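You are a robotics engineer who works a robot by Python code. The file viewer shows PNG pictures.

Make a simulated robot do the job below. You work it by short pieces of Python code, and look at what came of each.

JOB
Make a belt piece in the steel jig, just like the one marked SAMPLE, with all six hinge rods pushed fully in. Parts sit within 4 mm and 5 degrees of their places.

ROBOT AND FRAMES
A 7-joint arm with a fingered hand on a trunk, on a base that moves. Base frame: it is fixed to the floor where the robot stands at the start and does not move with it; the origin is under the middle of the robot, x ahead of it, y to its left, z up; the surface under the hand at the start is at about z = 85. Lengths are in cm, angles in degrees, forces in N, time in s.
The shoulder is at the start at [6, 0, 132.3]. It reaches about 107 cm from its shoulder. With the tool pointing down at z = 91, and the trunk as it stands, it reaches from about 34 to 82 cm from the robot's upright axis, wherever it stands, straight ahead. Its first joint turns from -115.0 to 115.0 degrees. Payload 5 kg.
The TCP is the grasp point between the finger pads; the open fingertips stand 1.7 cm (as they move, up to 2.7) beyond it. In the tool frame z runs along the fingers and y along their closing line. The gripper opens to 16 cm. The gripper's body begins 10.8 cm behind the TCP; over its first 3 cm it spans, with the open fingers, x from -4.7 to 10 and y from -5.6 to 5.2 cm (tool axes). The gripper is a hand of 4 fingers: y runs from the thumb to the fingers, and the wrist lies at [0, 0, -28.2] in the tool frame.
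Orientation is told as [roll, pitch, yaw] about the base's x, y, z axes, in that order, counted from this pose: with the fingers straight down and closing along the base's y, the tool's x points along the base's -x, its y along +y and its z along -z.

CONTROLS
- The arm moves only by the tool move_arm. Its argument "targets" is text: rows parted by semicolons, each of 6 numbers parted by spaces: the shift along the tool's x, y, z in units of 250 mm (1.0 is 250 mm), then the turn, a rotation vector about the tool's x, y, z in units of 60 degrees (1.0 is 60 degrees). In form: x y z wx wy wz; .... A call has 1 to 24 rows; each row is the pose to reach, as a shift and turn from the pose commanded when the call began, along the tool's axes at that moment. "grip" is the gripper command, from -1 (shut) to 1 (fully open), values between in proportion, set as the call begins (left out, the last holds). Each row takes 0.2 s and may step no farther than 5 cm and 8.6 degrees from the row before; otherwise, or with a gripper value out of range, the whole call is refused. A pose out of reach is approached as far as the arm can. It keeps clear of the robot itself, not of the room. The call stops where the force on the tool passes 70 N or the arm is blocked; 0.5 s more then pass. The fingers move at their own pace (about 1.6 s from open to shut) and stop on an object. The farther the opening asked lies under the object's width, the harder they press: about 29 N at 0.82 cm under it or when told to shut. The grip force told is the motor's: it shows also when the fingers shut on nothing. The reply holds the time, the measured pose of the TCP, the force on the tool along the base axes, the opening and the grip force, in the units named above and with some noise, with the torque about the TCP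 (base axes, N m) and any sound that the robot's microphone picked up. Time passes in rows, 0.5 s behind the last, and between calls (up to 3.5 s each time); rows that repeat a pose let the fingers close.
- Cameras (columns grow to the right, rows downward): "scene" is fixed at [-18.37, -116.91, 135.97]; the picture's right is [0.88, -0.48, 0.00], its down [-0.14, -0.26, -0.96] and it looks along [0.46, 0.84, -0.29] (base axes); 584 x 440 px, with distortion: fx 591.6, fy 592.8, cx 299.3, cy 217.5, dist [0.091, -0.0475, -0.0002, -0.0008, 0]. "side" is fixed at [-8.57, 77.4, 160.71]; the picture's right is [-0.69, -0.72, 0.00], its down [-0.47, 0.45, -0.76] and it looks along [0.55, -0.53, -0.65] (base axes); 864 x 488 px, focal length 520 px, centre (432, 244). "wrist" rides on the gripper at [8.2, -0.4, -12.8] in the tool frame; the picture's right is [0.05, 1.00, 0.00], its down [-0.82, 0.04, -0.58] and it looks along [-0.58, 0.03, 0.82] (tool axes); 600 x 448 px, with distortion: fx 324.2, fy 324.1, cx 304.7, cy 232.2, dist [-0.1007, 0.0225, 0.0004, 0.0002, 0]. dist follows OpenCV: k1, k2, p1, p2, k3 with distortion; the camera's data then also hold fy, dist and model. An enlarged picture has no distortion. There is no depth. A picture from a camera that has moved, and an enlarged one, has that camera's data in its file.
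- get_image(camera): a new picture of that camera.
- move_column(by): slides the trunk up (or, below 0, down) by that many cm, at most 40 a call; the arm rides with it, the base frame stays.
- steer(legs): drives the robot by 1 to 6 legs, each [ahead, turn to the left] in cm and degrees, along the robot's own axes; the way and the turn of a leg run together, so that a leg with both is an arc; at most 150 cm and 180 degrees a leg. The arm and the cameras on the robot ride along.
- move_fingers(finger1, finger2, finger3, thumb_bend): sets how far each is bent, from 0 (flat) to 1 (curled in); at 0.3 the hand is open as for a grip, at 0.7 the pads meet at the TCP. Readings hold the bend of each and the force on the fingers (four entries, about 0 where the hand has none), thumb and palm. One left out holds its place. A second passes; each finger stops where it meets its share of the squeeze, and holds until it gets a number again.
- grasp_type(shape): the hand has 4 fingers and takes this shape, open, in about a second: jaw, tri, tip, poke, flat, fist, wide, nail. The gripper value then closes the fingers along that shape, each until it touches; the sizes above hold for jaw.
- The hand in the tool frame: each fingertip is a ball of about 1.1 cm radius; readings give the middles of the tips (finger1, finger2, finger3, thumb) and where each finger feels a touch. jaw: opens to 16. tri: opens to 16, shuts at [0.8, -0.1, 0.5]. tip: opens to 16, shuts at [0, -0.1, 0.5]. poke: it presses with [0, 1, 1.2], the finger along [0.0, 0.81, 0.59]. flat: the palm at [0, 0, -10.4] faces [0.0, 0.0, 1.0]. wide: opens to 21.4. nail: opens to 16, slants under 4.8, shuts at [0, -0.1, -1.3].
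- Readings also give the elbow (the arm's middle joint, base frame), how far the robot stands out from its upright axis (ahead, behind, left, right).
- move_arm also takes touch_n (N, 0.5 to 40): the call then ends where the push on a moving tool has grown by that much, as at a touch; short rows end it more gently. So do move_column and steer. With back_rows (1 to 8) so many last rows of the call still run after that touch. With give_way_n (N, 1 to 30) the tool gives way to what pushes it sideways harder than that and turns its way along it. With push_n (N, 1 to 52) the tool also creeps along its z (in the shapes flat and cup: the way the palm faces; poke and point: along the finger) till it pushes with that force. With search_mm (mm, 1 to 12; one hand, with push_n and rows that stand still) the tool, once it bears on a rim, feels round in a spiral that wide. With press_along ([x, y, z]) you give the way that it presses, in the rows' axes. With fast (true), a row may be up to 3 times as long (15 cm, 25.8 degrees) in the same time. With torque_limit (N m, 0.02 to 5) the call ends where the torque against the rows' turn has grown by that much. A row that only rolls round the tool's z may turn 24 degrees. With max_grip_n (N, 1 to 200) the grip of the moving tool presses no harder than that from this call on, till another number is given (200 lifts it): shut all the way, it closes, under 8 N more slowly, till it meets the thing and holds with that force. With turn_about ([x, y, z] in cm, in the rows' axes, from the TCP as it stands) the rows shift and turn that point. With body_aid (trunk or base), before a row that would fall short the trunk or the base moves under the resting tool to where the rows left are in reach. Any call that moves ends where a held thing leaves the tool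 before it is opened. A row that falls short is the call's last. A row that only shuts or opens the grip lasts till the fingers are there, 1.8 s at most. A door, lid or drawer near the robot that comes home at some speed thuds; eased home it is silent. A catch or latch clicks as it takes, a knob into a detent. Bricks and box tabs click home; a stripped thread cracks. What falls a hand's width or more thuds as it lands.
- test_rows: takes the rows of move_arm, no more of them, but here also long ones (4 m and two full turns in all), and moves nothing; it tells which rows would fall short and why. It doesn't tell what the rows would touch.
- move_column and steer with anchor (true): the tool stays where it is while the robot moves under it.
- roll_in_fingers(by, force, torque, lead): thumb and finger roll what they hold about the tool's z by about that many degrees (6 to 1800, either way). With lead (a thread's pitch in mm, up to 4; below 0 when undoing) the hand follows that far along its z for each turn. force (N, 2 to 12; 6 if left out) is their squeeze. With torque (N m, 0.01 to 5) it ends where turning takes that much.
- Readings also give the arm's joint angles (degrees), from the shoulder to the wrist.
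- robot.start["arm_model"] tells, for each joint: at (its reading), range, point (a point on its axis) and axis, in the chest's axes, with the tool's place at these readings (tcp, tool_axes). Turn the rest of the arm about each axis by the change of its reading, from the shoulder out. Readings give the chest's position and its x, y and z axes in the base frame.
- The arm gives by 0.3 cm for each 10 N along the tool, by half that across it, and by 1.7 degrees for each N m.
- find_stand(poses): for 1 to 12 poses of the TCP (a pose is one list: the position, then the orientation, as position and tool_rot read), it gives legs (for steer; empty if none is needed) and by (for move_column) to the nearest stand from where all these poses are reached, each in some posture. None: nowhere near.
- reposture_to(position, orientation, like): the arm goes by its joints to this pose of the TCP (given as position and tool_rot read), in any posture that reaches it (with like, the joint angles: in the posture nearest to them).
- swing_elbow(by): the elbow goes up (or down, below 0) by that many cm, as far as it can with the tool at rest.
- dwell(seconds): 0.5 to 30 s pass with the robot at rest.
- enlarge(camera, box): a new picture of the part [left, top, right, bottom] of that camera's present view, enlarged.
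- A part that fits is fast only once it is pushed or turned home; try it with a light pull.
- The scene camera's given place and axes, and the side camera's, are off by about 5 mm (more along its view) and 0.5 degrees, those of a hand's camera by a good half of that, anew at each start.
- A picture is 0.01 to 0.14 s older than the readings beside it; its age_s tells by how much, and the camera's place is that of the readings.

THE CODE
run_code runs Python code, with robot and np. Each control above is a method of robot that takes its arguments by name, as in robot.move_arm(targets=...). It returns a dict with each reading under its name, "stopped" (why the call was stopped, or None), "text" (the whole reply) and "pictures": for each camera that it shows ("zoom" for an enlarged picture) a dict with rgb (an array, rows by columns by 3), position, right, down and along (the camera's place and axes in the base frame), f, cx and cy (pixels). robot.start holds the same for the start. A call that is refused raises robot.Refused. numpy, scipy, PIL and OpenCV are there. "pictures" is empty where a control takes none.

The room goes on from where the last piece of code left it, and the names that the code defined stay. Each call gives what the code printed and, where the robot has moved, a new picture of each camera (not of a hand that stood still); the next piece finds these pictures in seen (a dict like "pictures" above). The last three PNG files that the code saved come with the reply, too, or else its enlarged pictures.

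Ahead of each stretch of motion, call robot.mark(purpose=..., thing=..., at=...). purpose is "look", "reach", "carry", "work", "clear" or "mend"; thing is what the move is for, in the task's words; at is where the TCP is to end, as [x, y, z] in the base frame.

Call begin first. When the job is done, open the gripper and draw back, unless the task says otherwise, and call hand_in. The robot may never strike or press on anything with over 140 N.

Request:
begin()

```text
The code runs in /workdir/runs/start0.
time_s: 0.0
position: [40.65, -32.06, 112.97]
tool_rot: [0.1, 0.0, 0.0]
contact_force: [0.1, 0.0, 0.1]
torque: [-0.03, 0.0, 0.0]
gripper_width: 15.98
grip_force: 0.1
shape: jaw
bend: [0.3, 0.3, 0.3, 0.3]
finger forces: [0.0, 0.0, 0.0, 0.0, 0.0, 0.1]
fingertips: [[2.95, 8.98, 0.76], [-0.04, 8.87, 0.62], [-2.99, 9.05, 0.72], [-0.03, -9.23, 0.41]]
joint angles: [38.3, 20.8, -5.2, 116.1, -10.4, 50.2, -148.4]
elbow: [19.29, -11.13, 167.18]
trunk travel left (down, up): [-93.2, 5.8]
robot x, y, heading: [-0.4, -0.2, 0.1]
stands out: [47.2, 30.2, 34.5, 42.9]
chest position: [-0.14, 0.13, 132.4]
chest axes: [[1.0, 0.0, 0.0], [0.0, 1.0, 0.0], [0.0, 0.0, 1.0]]
at 0 s; pictures: scene, wrist, side
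```

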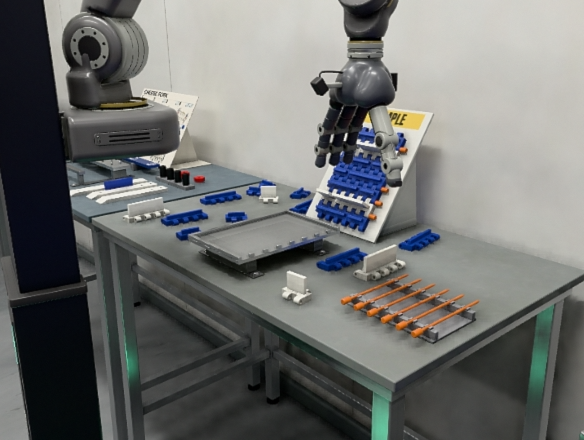

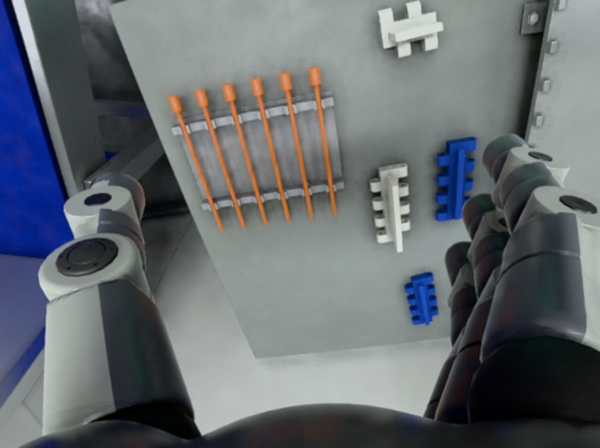

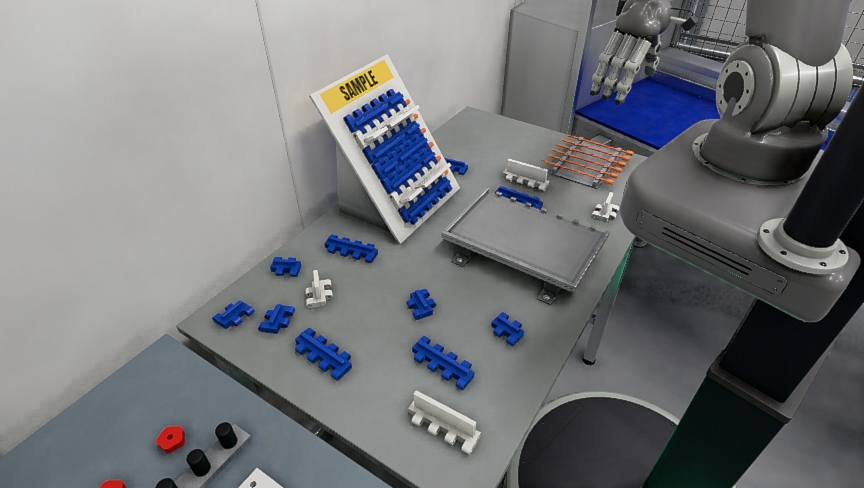

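```python
from PIL import Image
import cv2, os
print(robot.start.keys())
print(robot.start['arm_model'])
for k,p in robot.start['pictures'].items():
    print(k,{a:(b if a!='rgb' else b.shape) for a,b in p.items()})
def zoom(cam,box,name=None):
    r=robot.enlarge(camera=cam,box=box)
    p=r['pictures']['zoom']
    if name: Image.fromarray(p['rgb']).save(name)
    return p
z1=zoom('side',[320,70,470,240],'z1.png')
z2=zoom('scene',[295,105,435,245],'z2.png')
z3=zoom('side',[430,170,630,320],'z3.png')
print({a:(b if a!='rgb' else b.shape) for a,b in z1.items()})
```

```text
dict_keys(['stopped', 'text', 'time_s', 'position', 'tool_rot', 'contact_force', 'torque', 'gripper_width', 'grip_force', 'shape', 'bend', 'finger forces', 'fingertips', 'joint angles', 'elbow', 'trunk travel left (down, up)', 'robot x, y, heading', 'stands out', 'chest position', 'chest axes', 'pictures', 'arm_model'])
{'at': [38.32, 20.81, -5.23, 116.15, -10.44, 50.25, -148.43], 'range': [[-112.0, 112.0], [-18.0, 155.0], [-147.0, 147.0], [2.0, 147.0], [-164.0, 164.0], [-164.0, 164.0], [-172.0, 172.0]], 'point': [[6.0, 0.0, -9.99], [6.0, 0.01, 0.01], [9.23, -2.55, 10.86], [19.44, -11.08, 34.77], [27.67, -19.1, 28.3], [40.55, -32.07, 8.8], [40.56, -32.07, 1.8]], 'axis': [[0.0, 0.0, -1.0], [0.6201, 0.7845, 0.0], [0.2787, -0.2203, 0.9348], [0.6844, 0.7284, -0.0324], [0.482, -0.4853, -0.7295], [0.7381, 0.4535, -0.4997], [0.0006, 0.0002, -1.0]], 'slides': [False, False, False, False, False, False, False], 'tcp': [40.57, -32.07, -19.37], 'tool_axes': [[-1.0, 0.0, -0.0006], [0.0, 1.0, 0.0002], [0.0006, 0.0002, -1.0]]}
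scene {'position': array([ -18.37, -116.91,  135.97]), 'right': array([ 0.8763, -0.4818,  0.    ]), 'down': array([-0.1417, -0.2576, -0.9558]), 'along': array([ 0.4605,  0.8375, -0.294 ]), 'f': 591.6, 'cx': 299.3, 'cy': 217.5, 'fy': 592.8, 'dist': array([ 0.091 , -0.0475, -0.0002, -0.0008,  0.    ]), 'model': 'radial', 'age_s': 0.096, 'rgb': (440, 584, 3)}
wrist {'position': array([ 32.27, -32.43, 125.64]), 'right': array([-0.0502,  0.9988, -0.0013]), 'down': array([0.8145, 0.0417, 0.5787]), 'along': array([ 0.578 ,  0.0281, -0.8155]), 'f': 324.2, 'cx': 304.7, 'cy': 232.2, 'fy': 324.1, 'dist': array([-0.1007,  0.0225,  0.0004,  0.0002,  0.    ]), 'model': 'radial', 'age_s': 0.077, 'rgb': (448, 600, 3)}
side {'position': array([ -8.57,  77.4 , 160.71]), 'right': array([-0.6936, -0.7204,  0.    ]), 'down': array([-0.4684,  0.4509, -0.7598]), 'along': array([ 0.5473, -0.527 , -0.6502]), 'f': 520.2, 'cx': 432.0, 'cy': 244.0, 'age_s': 0.104, 'rgb': (488, 864, 3)}
{'position': array([ -8.57,  77.4 , 160.71]), 'right': array([-0.6936, -0.7204,  0.    ]), 'down': array([-0.4684,  0.4509, -0.7598]), 'along': array([ 0.5473, -0.527 , -0.6502]), 'f': 1493.3, 'cx': 538.2, 'cy': 499.5, 'age_s': 0.104, 'rgb': (488, 864, 3)}
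at 0 s; pictures: z1.png, z2.png, z3.png
```

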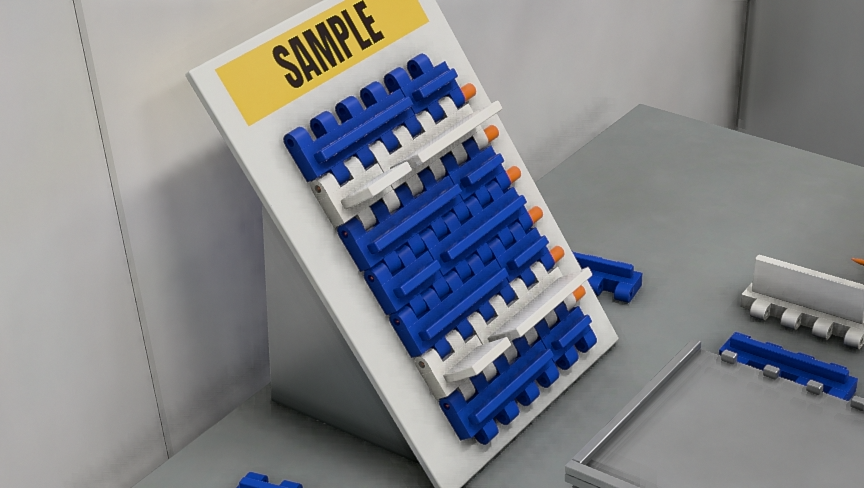

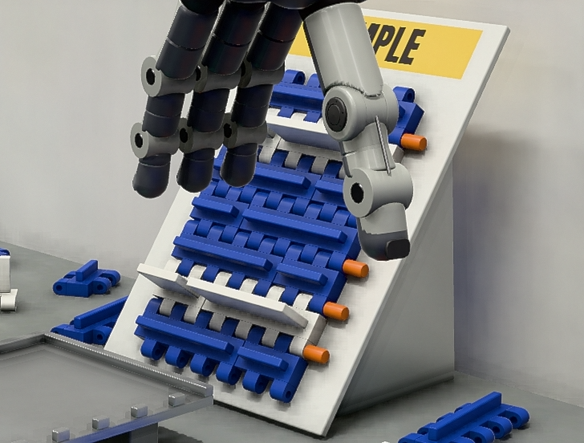

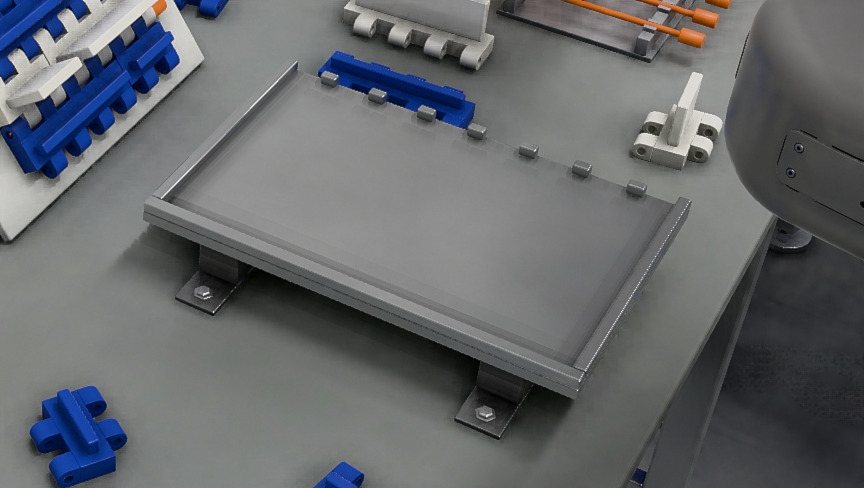

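```python
z1=zoom('side',[330,80,474,161],'z1.png')
z2=zoom('side',[345,150,489,231],'z2.png')
z3=zoom('scene',[305,160,402,233],'z3.png')
```

```text
at 0 s; pictures: z1.png, z2.png, z3.png
```

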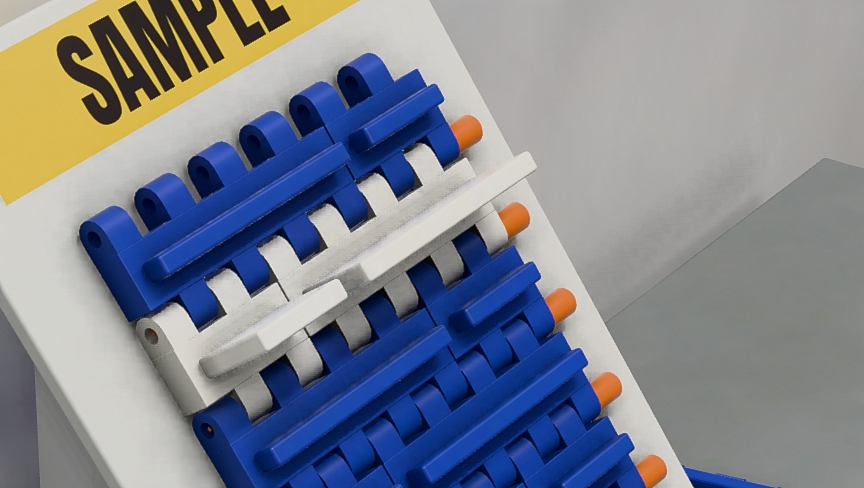

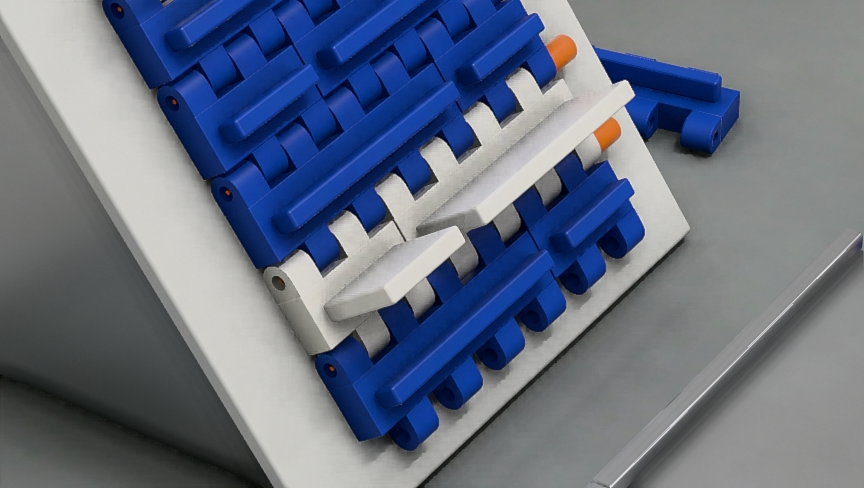

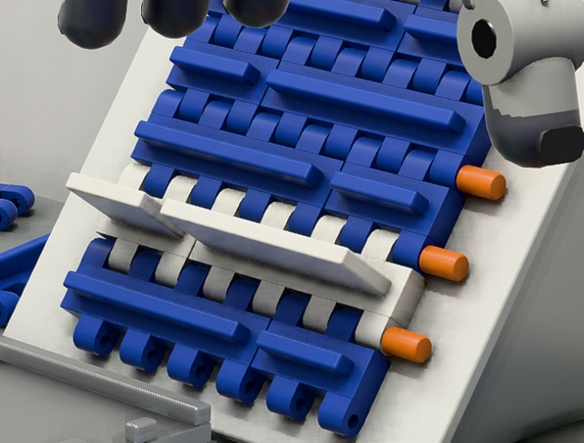

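```python
z1=zoom('side',[200,225,390,345],'z1.png')
z2=zoom('side',[380,280,540,370],'z2.png')
z3=zoom('side',[370,370,514,461],'z3.png')
```

```text
at 0 s; pictures: z1.png, z2.png, z3.png
```

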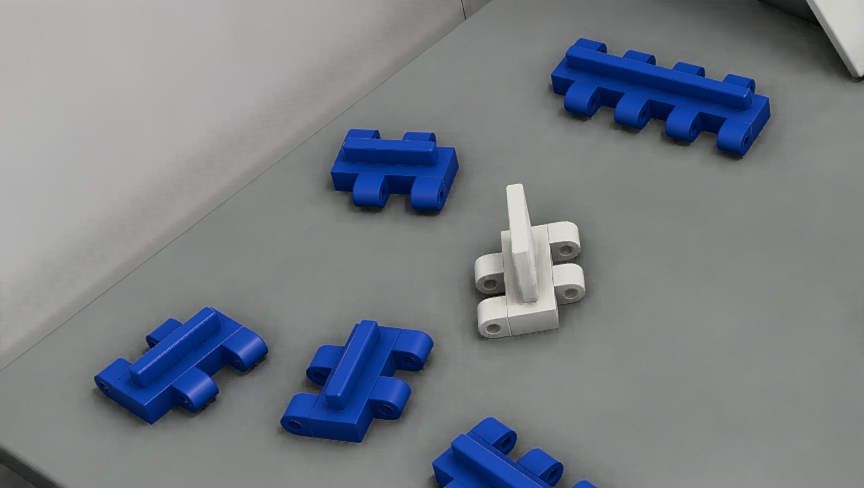

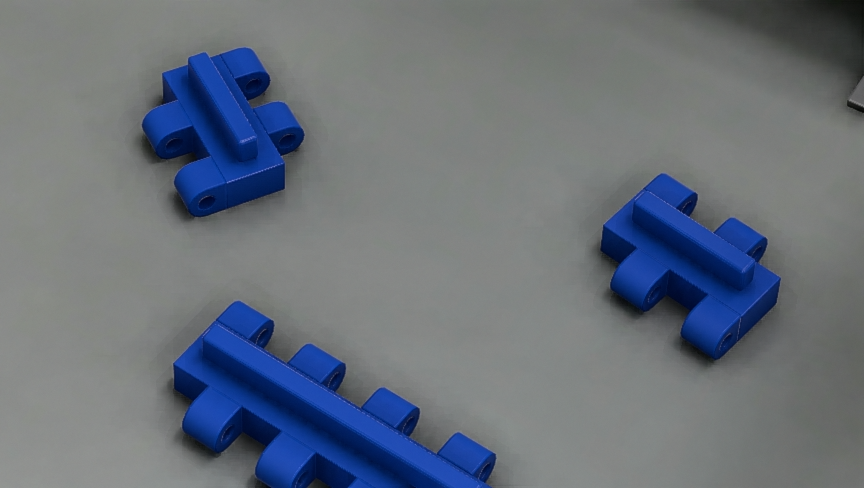

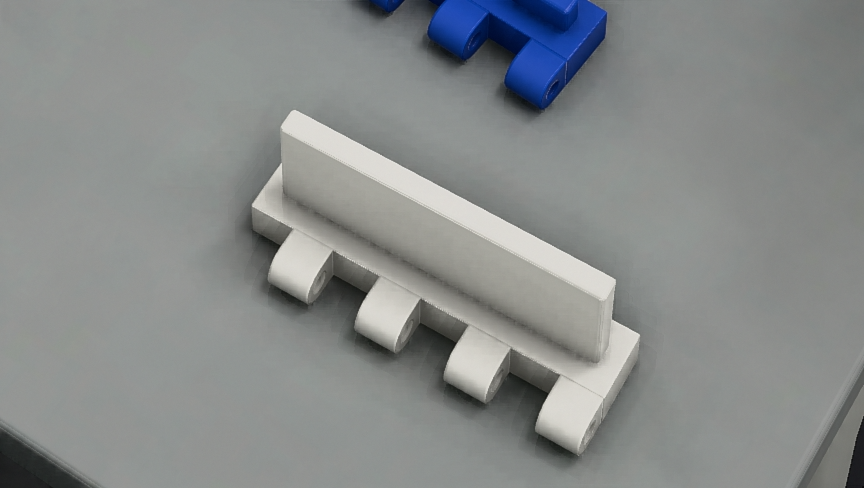

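```python
z1=zoom('wrist',[160,55,360,245],'z1.png')
z2=zoom('wrist',[350,125,500,265],'z2.png')
z3=zoom('wrist',[360,0,460,75],'z3.png')
```

```text
at 0 s; pictures: z1.png, z2.png, z3.png
```

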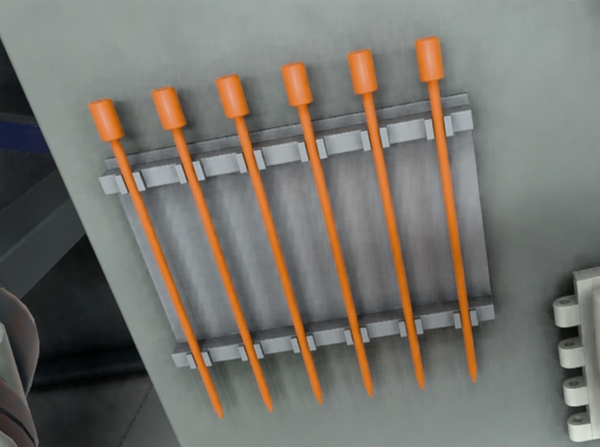

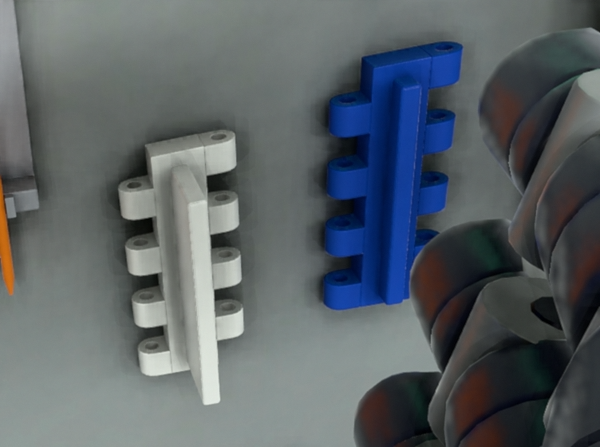

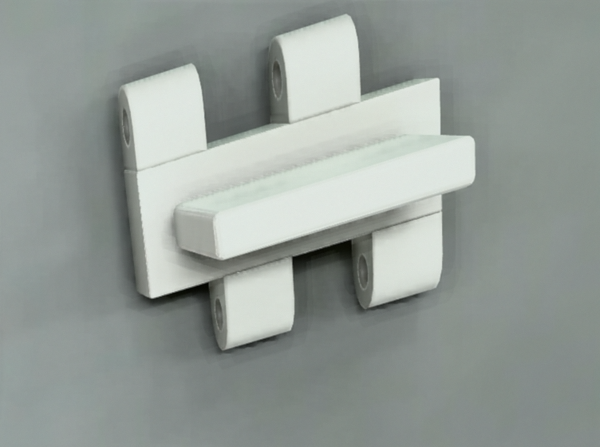

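```python
z1=zoom('scene',[180,195,277,268],'z1.png')
z2=zoom('scene',[250,200,347,273],'z2.png')
z3=zoom('wrist',[490,0,600,150],'z3.png')
```

```text
at 0 s; pictures: z1.png, z2.png, z3.png
```

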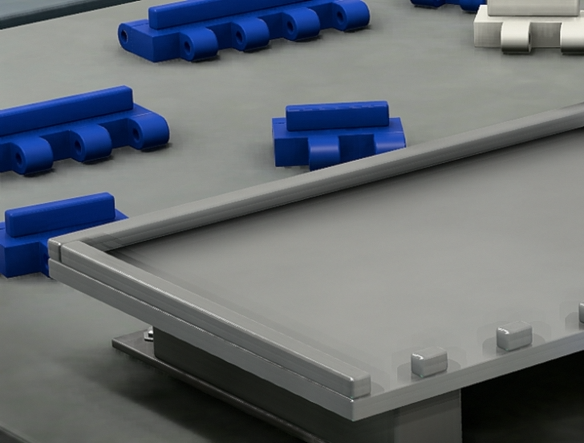

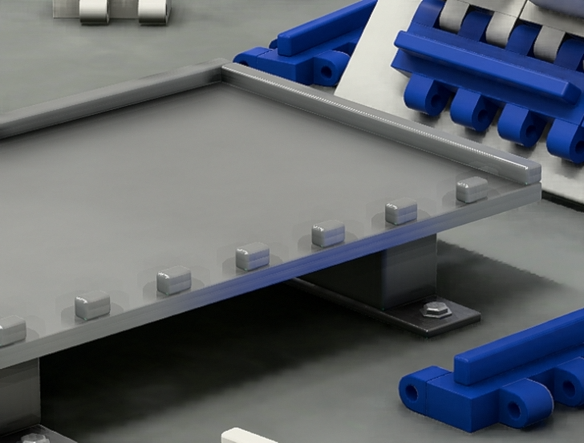

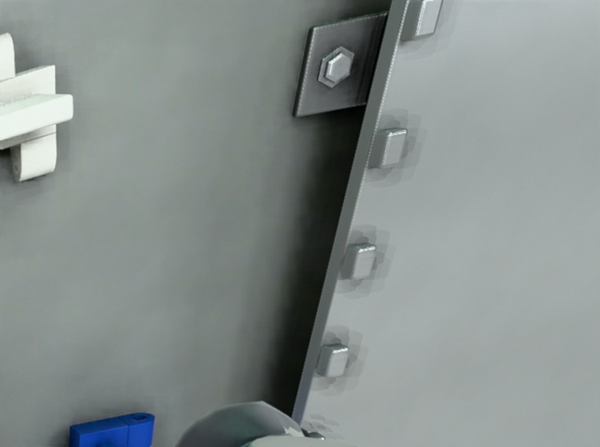

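```python
z4=zoom('side',[425,180,569,261],'z1.png')
z5=zoom('side',[500,215,644,296],'z2.png')
z6=zoom('scene',[335,255,485,355],'z3.png')
```

```text
at 0 s; pictures: z1.png, z2.png, z3.png
```

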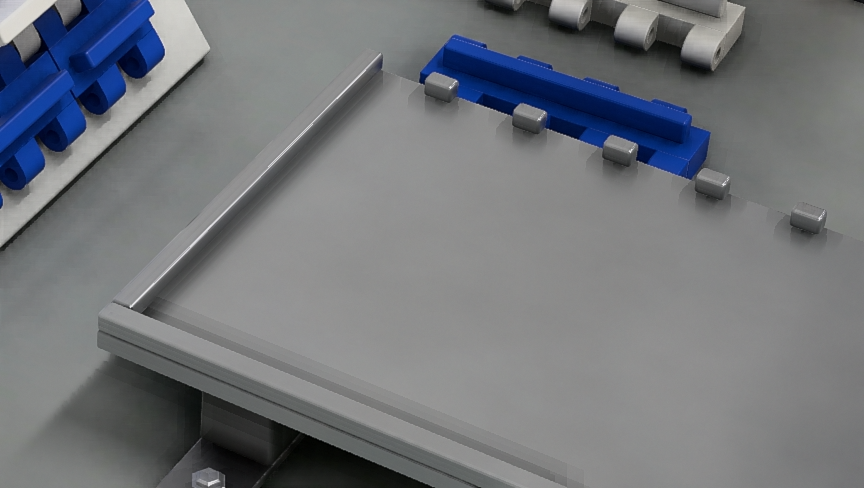

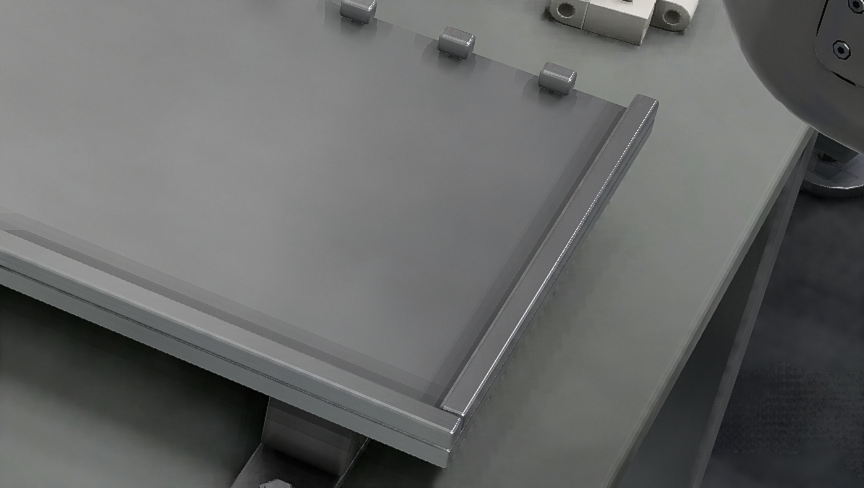

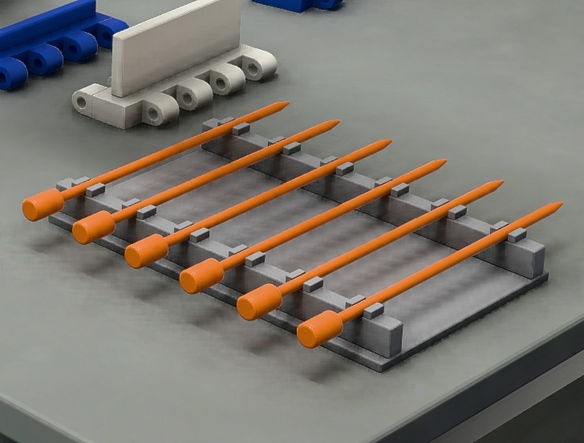

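```python
import time
print(os.cpu_count())
t=time.time(); p=zoom('side',[425,180,569,261]); print(time.time()-t)
print({a:(b if a!='rgb' else b.shape) for a,b in p.items()})
for q in (z4,z5,z6,z3): print(q['f'],q['cx'],q['cy'],q['rgb'].shape, q.get('fy'))
import scipy; print(scipy.__version__, cv2.__version__)
try:
    import matplotlib; print(matplotlib.__version__)
except Exception as e: print(e)
try:
    import numba; print('numba')
except Exception as e: print(e)
```

```text
2
0.8191721439361572
{'position': array([ -8.57,  77.4 , 160.71]), 'right': array([-0.6936, -0.7204,  0.    ]), 'down': array([-0.4684,  0.4509, -0.7598]), 'along': array([ 0.5473, -0.527 , -0.6502]), 'f': 3121.2, 'cx': 42.0, 'cy': 385.0, 'age_s': 0.104, 'rgb': (488, 864, 3)}
3121.2 42.0 385.0 (488, 864, 3) None
3121.2 -408.0 175.0 (488, 864, 3) None
2323.1 -139.7 -119.8 (443, 584, 3) None
830.3 -302.3 665.8 (447, 600, 3) None
1.16.1 4.12.0
No module named 'matplotlib'
No module named 'numba'
at 0 s; pictures: 020_zoom.png
```

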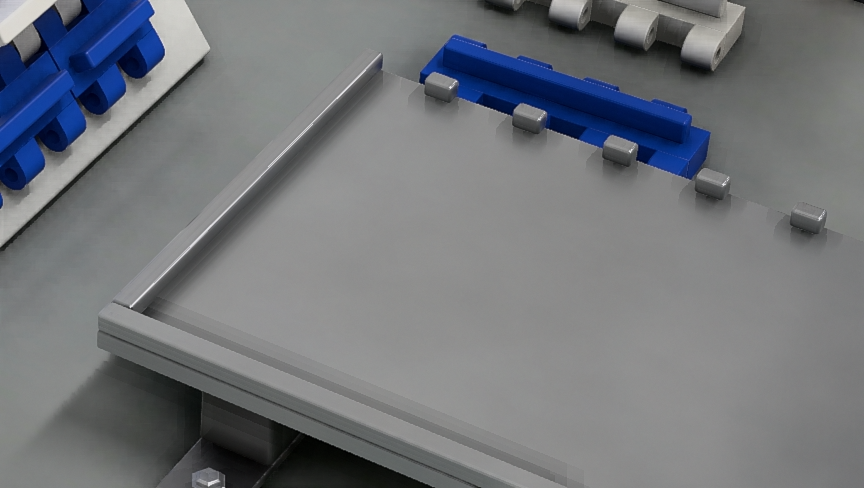

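```python
lib=r'''
import numpy as np, cv2, pickle
from PIL import Image
from scipy.spatial.transform import Rotation as Rot
from scipy.optimize import least_squares
SIZE={'side':(864,488),'scene':(584,440),'wrist':(600,448)}
def mosaic(robot,cam,box,s=6.0):
    W,H=SIZE[cam]; tw,th=W/s,H/s
    l,t,r,b=box
    nx=max(1,int(np.ceil((r-l-tw)/(tw*0.9)))+1); ny=max(1,int(np.ceil((b-t-th)/(th*0.9)))+1)
    xs=np.linspace(l,r-tw,nx) if nx>1 else [min(max(0,(l+r-tw)/2),W-tw)]
    ys=np.linspace(t,b-th,ny) if ny>1 else [min(max(0,(t+b-th)/2),H-th)]
    tiles=[]
    for y in ys:
        for x in xs:
            x0=int(round(x)); y0=int(round(y)); x1=min(W,x0+int(round(tw))); y1=min(H,y0+int(round(th)))
            tiles.append(robot.enlarge(camera=cam,box=[x0,y0,x1,y1])['pictures']['zoom'])
    if len(tiles)==1:
        o=dict(tiles[0]); o['cam']=cam; return o
    f=float(np.median([q['f'] for q in tiles]))
    lo=np.min([[-q['cx']/q['f']*f,-q['cy']/q['f']*f] for q in tiles],0)
    hi=np.max([[(q['rgb'].shape[1]-q['cx'])/q['f']*f,(q['rgb'].shape[0]-q['cy'])/q['f']*f] for q in tiles],0)
    w,h=np.ceil(hi-lo).astype(int); cx,cy=-lo
    acc=np.zeros((h,w,3),np.float32); wt=np.zeros((h,w),np.float32)
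    for q in tiles:
        k=f/q['f']
        M=np.array([[k,0,cx-0.5+k*(0.5-q['cx'])],[0,k,cy-0.5+k*(0.5-q['cy'])]])
        hh,ww=q['rgb'].shape[:2]
        m=np.minimum.outer(np.minimum(np.arange(hh)+1,hh-np.arange(hh)),np.minimum(np.arange(ww)+1,ww-np.arange(ww))).astype(np.float32)**2
        mw=cv2.warpAffine(m,M,(w,h)); im=cv2.warpAffine(q['rgb'].astype(np.float32),M,(w,h),flags=cv2.INTER_CUBIC,borderMode=cv2.BORDER_REPLICATE)
        acc+=im*mw[...,None]; wt+=mw
    o={k:tiles[0][k] for k in ('position','right','down','along')}
    o.update(f=f,cx=cx,cy=cy,rgb=np.clip(acc/np.maximum(wt,1e-6)[...,None],0,255).astype(np.uint8),cam=cam)
    return o
def camR(p):
    R=np.array([p['right'],p['down'],p['along']],float).T
    u,_,vt=np.linalg.svd(R); return u@vt
def corr(p,c):
    o=dict(p); R=camR(p); o['position']=np.array(p['position'])+R@np.array(c[:3])
    R=R@Rot.from_rotvec(np.radians(c[3:6])).as_matrix(); o['right'],o['down'],o['along']=R.T
    return o
def proj(p,X):
    X=np.asarray(X,float); R=np.array([p['right'],p['down'],p['along']]).T
    c=(X-p['position'])@R; x=c[...,0]/c[...,2]; y=c[...,1]/c[...,2]
    if p.get('dist') is not None:
        k1,k2,p1,p2,k3=p['dist']; r2=x*x+y*y; g=1+k1*r2+k2*r2*r2+k3*r2**3
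        x,y=x*g+2*p1*x*y+p2*(r2+2*x*x),y*g+p1*(r2+2*y*y)+2*p2*x*y
    return np.stack([p['cx']+p['f']*x-0.5,p['cy']+(p.get('fy') or p['f'])*y-0.5],-1)
def ray(p,uv):
    x=(uv[0]+0.5-p['cx'])/p['f']; y=(uv[1]+0.5-p['cy'])/(p.get('fy') or p['f'])
    if p.get('dist') is not None:
        x,y=cv2.undistortPoints(np.array([[[x,y]]],float),np.eye(3),np.array(p['dist'],float))[0,0]
    d=x*np.array(p['right'])+y*np.array(p['down'])+np.array(p['along']); return d/np.linalg.norm(d)
def onz(p,uv,z):
    d=ray(p,uv); return p['position']+d*(z-p['position'][2])/d[2]
def tri(obs):
    A=np.zeros((3,3)); b=np.zeros(3)
    for p,uv in obs:
        d=ray(p,uv); M=np.eye(3)-np.outer(d,d); A+=M; b+=M@p['position']
    X=np.linalg.solve(A,b)
    return X,[float(np.linalg.norm(np.cross(X-p['position'],ray(p,uv)))) for p,uv in obs]
def ortho(p,z,xr,yr,ppc=20):
    xs=np.arange(xr[1],xr[0],-1/ppc); ys=np.arange(yr[1],yr[0],-1/ppc)
    X=np.stack(np.broadcast_arrays(xs[:,None],ys[None,:],z),-1)
    uv=proj(p,X).astype(np.float32)
    return cv2.remap(p['rgb'],uv[...,0],uv[...,1],cv2.INTER_LINEAR)
def save(im,name): Image.fromarray(im).save(name)
def crop(p,box,k=1.0):
    l,t,r,b=[int(v) for v in box]; l=max(l,0); t=max(t,0)
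    o=dict(p); im=p['rgb'][t:b,l:r]
    if k!=1: im=cv2.resize(im,None,fx=k,fy=k,interpolation=cv2.INTER_CUBIC if k>1 else cv2.INTER_AREA)
    o['rgb']=np.ascontiguousarray(im); o['f']=p['f']*k; o['cx']=(p['cx']-l)*k; o['cy']=(p['cy']-t)*k
    if p.get('fy'): o['fy']=p['fy']*k
    return o
'''
open('lib.py','w').write(lib); exec(lib)
t=time.time()
S0=mosaic(robot,'side',[170,0,700,488],6); print(time.time()-t)
C0=mosaic(robot,'scene',[90,100,584,400],6); print(time.time()-t)
pickle.dump((S0,C0),open('m0.pk','wb'))
print(S0['rgb'].shape,C0['rgb'].shape)
save(ortho(S0,85,(20,85),(-60,55),12),'z1.png')
save(ortho(C0,85,(20,85),(-60,55),12),'z2.png')
```

```text
55.71972036361694
105.31089568138123
(2928, 3180, 3) (1817, 2966, 3)
at 0 s; pictures: z1.png, z2.png
```

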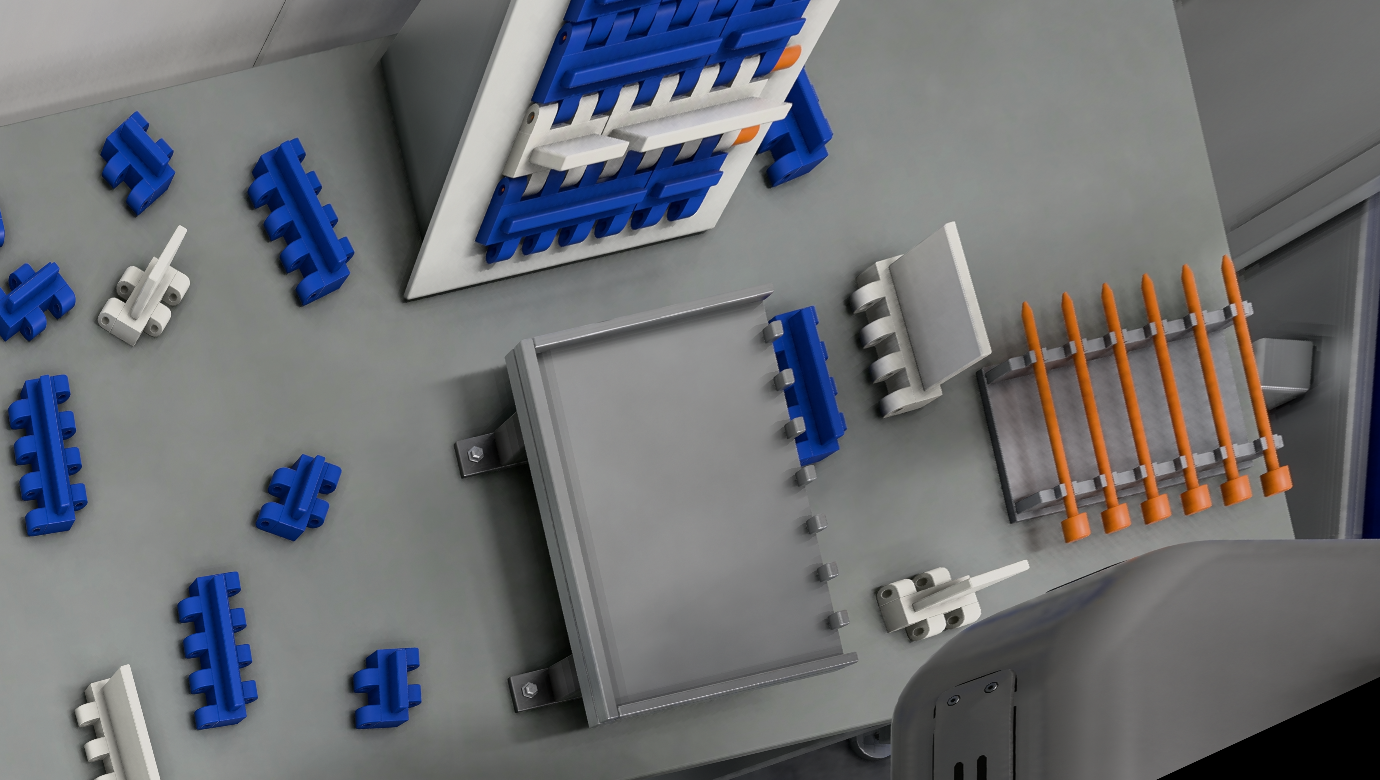

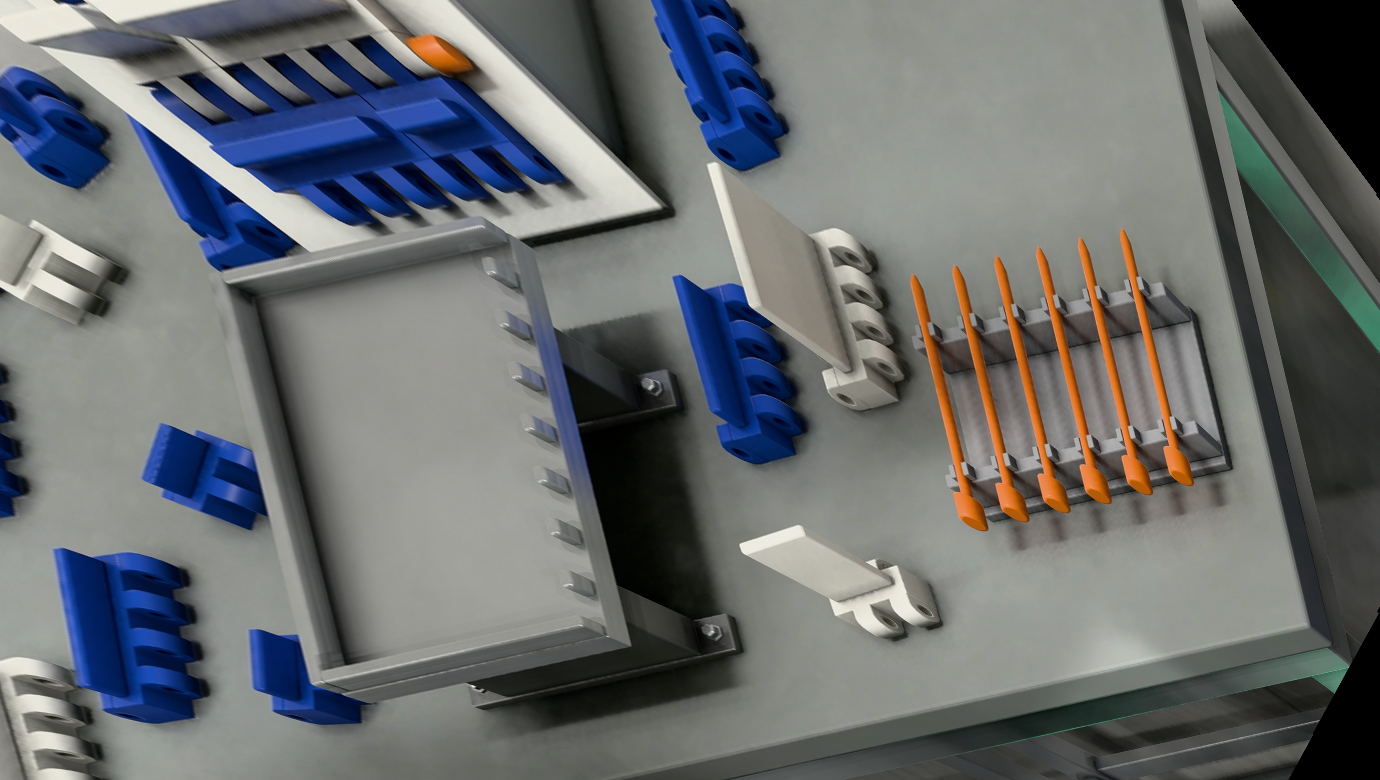

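```python
np.set_printoptions(precision=2,suppress=True,linewidth=160)
W0=mosaic(robot,'wrist',[140,0,600,340],4); print(W0['rgb'].shape,W0['f'])
zw=zoom('side',[370,370,514,461])
A=onz(zw,(252,233),85); print('body bottom corner',A)
for z in (86.3,86.4,86.5,86.6): print(z,onz(zw,(252,206),z))
for nm,uv in dict(a=(252,206),b=(281,166),c=(640,335),d=(604,397),k1=(294,230),k1b=(333,251),k2=(381,277),k2b=(421,298),k3=(469,325),k3b=(511,348),k4=(560,374)).items():
    print(nm,onz(zw,uv,86.4))
zs=zoom('scene',[250,200,347,273])
for a,b in zip([(z4,(441,80)),(z4,(529,112)),(z4,(620,143)),(z4,(713,177)),(z4,(809,211)),(z5,(457,36)),(z5,(558,71))],[(471,182),(401,205),(328,227),(252,249),(173,272),(92,296),(8,321)]):
    print(*tri([a,(zs,b)]))
zr=zoom('wrist',[160,55,360,245])
for a,b in zip([(290,102),(340,121),(392,141),(447,161),(504,181),(564,204)],[(474,383),(422,390),(371,399),(320,406),(270,413),(222,420)]):
    print('tip',*tri([(z6,a),(zr,b)]))
for a,b in zip([(33,209),(82,232),(136,256),(190,282),(247,308),(308,335)],[(428,39),(359,52),(293,65),(228,77),(163,90),(100,102)]):
    print('head',*tri([(z6,a),(zr,b)]))
save(cv2.resize(W0['rgb'],None,fx=0.7,fy=0.7,interpolation=cv2.INTER_AREA),'z1.png')
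```

```text
(1413, 1904, 3) 1200.85
body bottom corner [27.35 48.09 85.  ]
86.3 [27.4 48.  86.3]
86.4 [27.35 48.03 86.4 ]
86.5 [27.3  48.07 86.5 ]
86.6 [27.26 48.11 86.6 ]
a [27.35 48.03 86.4 ]
b [27.76 46.49 86.4 ]
c [16.51 42.78 86.4 ]
d [15.94 44.92 86.4 ]
k1 [25.89 47.67 86.4 ]
k1b [24.59 47.31 86.4 ]
k2 [23.   46.88 86.4 ]
k2b [21.71 46.5  86.4 ]
k3 [20.14 46.1  86.4 ]
k3b [18.8  45.74 86.4 ]
k4 [17.28 45.31 86.4 ]
[52.31 -2.55 91.41] [0.16869181739300787, 0.1686918173930265]
[48.62 -3.4  91.33] [0.13009021147878974, 0.1300902114787699]
[44.91 -4.25 91.34] [0.08346201702063494, 0.08346201702062846]
[41.18 -5.04 91.32] [0.07526479967020497, 0.07526479967019033]
[37.45 -5.86 91.33] [0.04812120496803842, 0.04812120496803119]
[33.76 -6.68 91.32] [0.02603635867032031, 0.026036358670334922]
[30.06 -7.53 91.32] [0.010325150038353704, 0.010325150038374196]
tip [ 56.58 -27.26  88.12] [0.45931398357237324, 0.45931398357238307]
tip [ 57.34 -30.42  88.02] [0.47186488405491533, 0.47186488405492316]
tip [ 58.2  -33.55  87.91] [0.42305990309465985, 0.4230599030946467]
tip [ 58.96 -36.78  87.86] [0.44377826871097836, 0.44377826871098436]
tip [ 59.7  -40.    87.86] [0.46958505636137693, 0.46958505636136405]
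tip [ 60.55 -43.17  87.7 ] [0.4890288126881958, 0.48902881268820764]
head [ 37.72 -31.38  88.02] [0.37747363728432765, 0.3774736372843151]
head [ 38.42 -34.56  87.97] [0.3598492598190147, 0.35984925981902244]
head [ 39.21 -37.73  87.88] [0.4210407155386453, 0.42104071553863004]
head [ 39.93 -40.89  87.77] [0.43183462536843364, 0.43183462536845885]
head [ 40.67 -44.11  87.73] [0.41734299234219335, 0.4173429923421975]
head [ 41.42 -47.32  87.69] [0.45456120397679145, 0.45456120397679317]
at 0 s; pictures: z1.png
```

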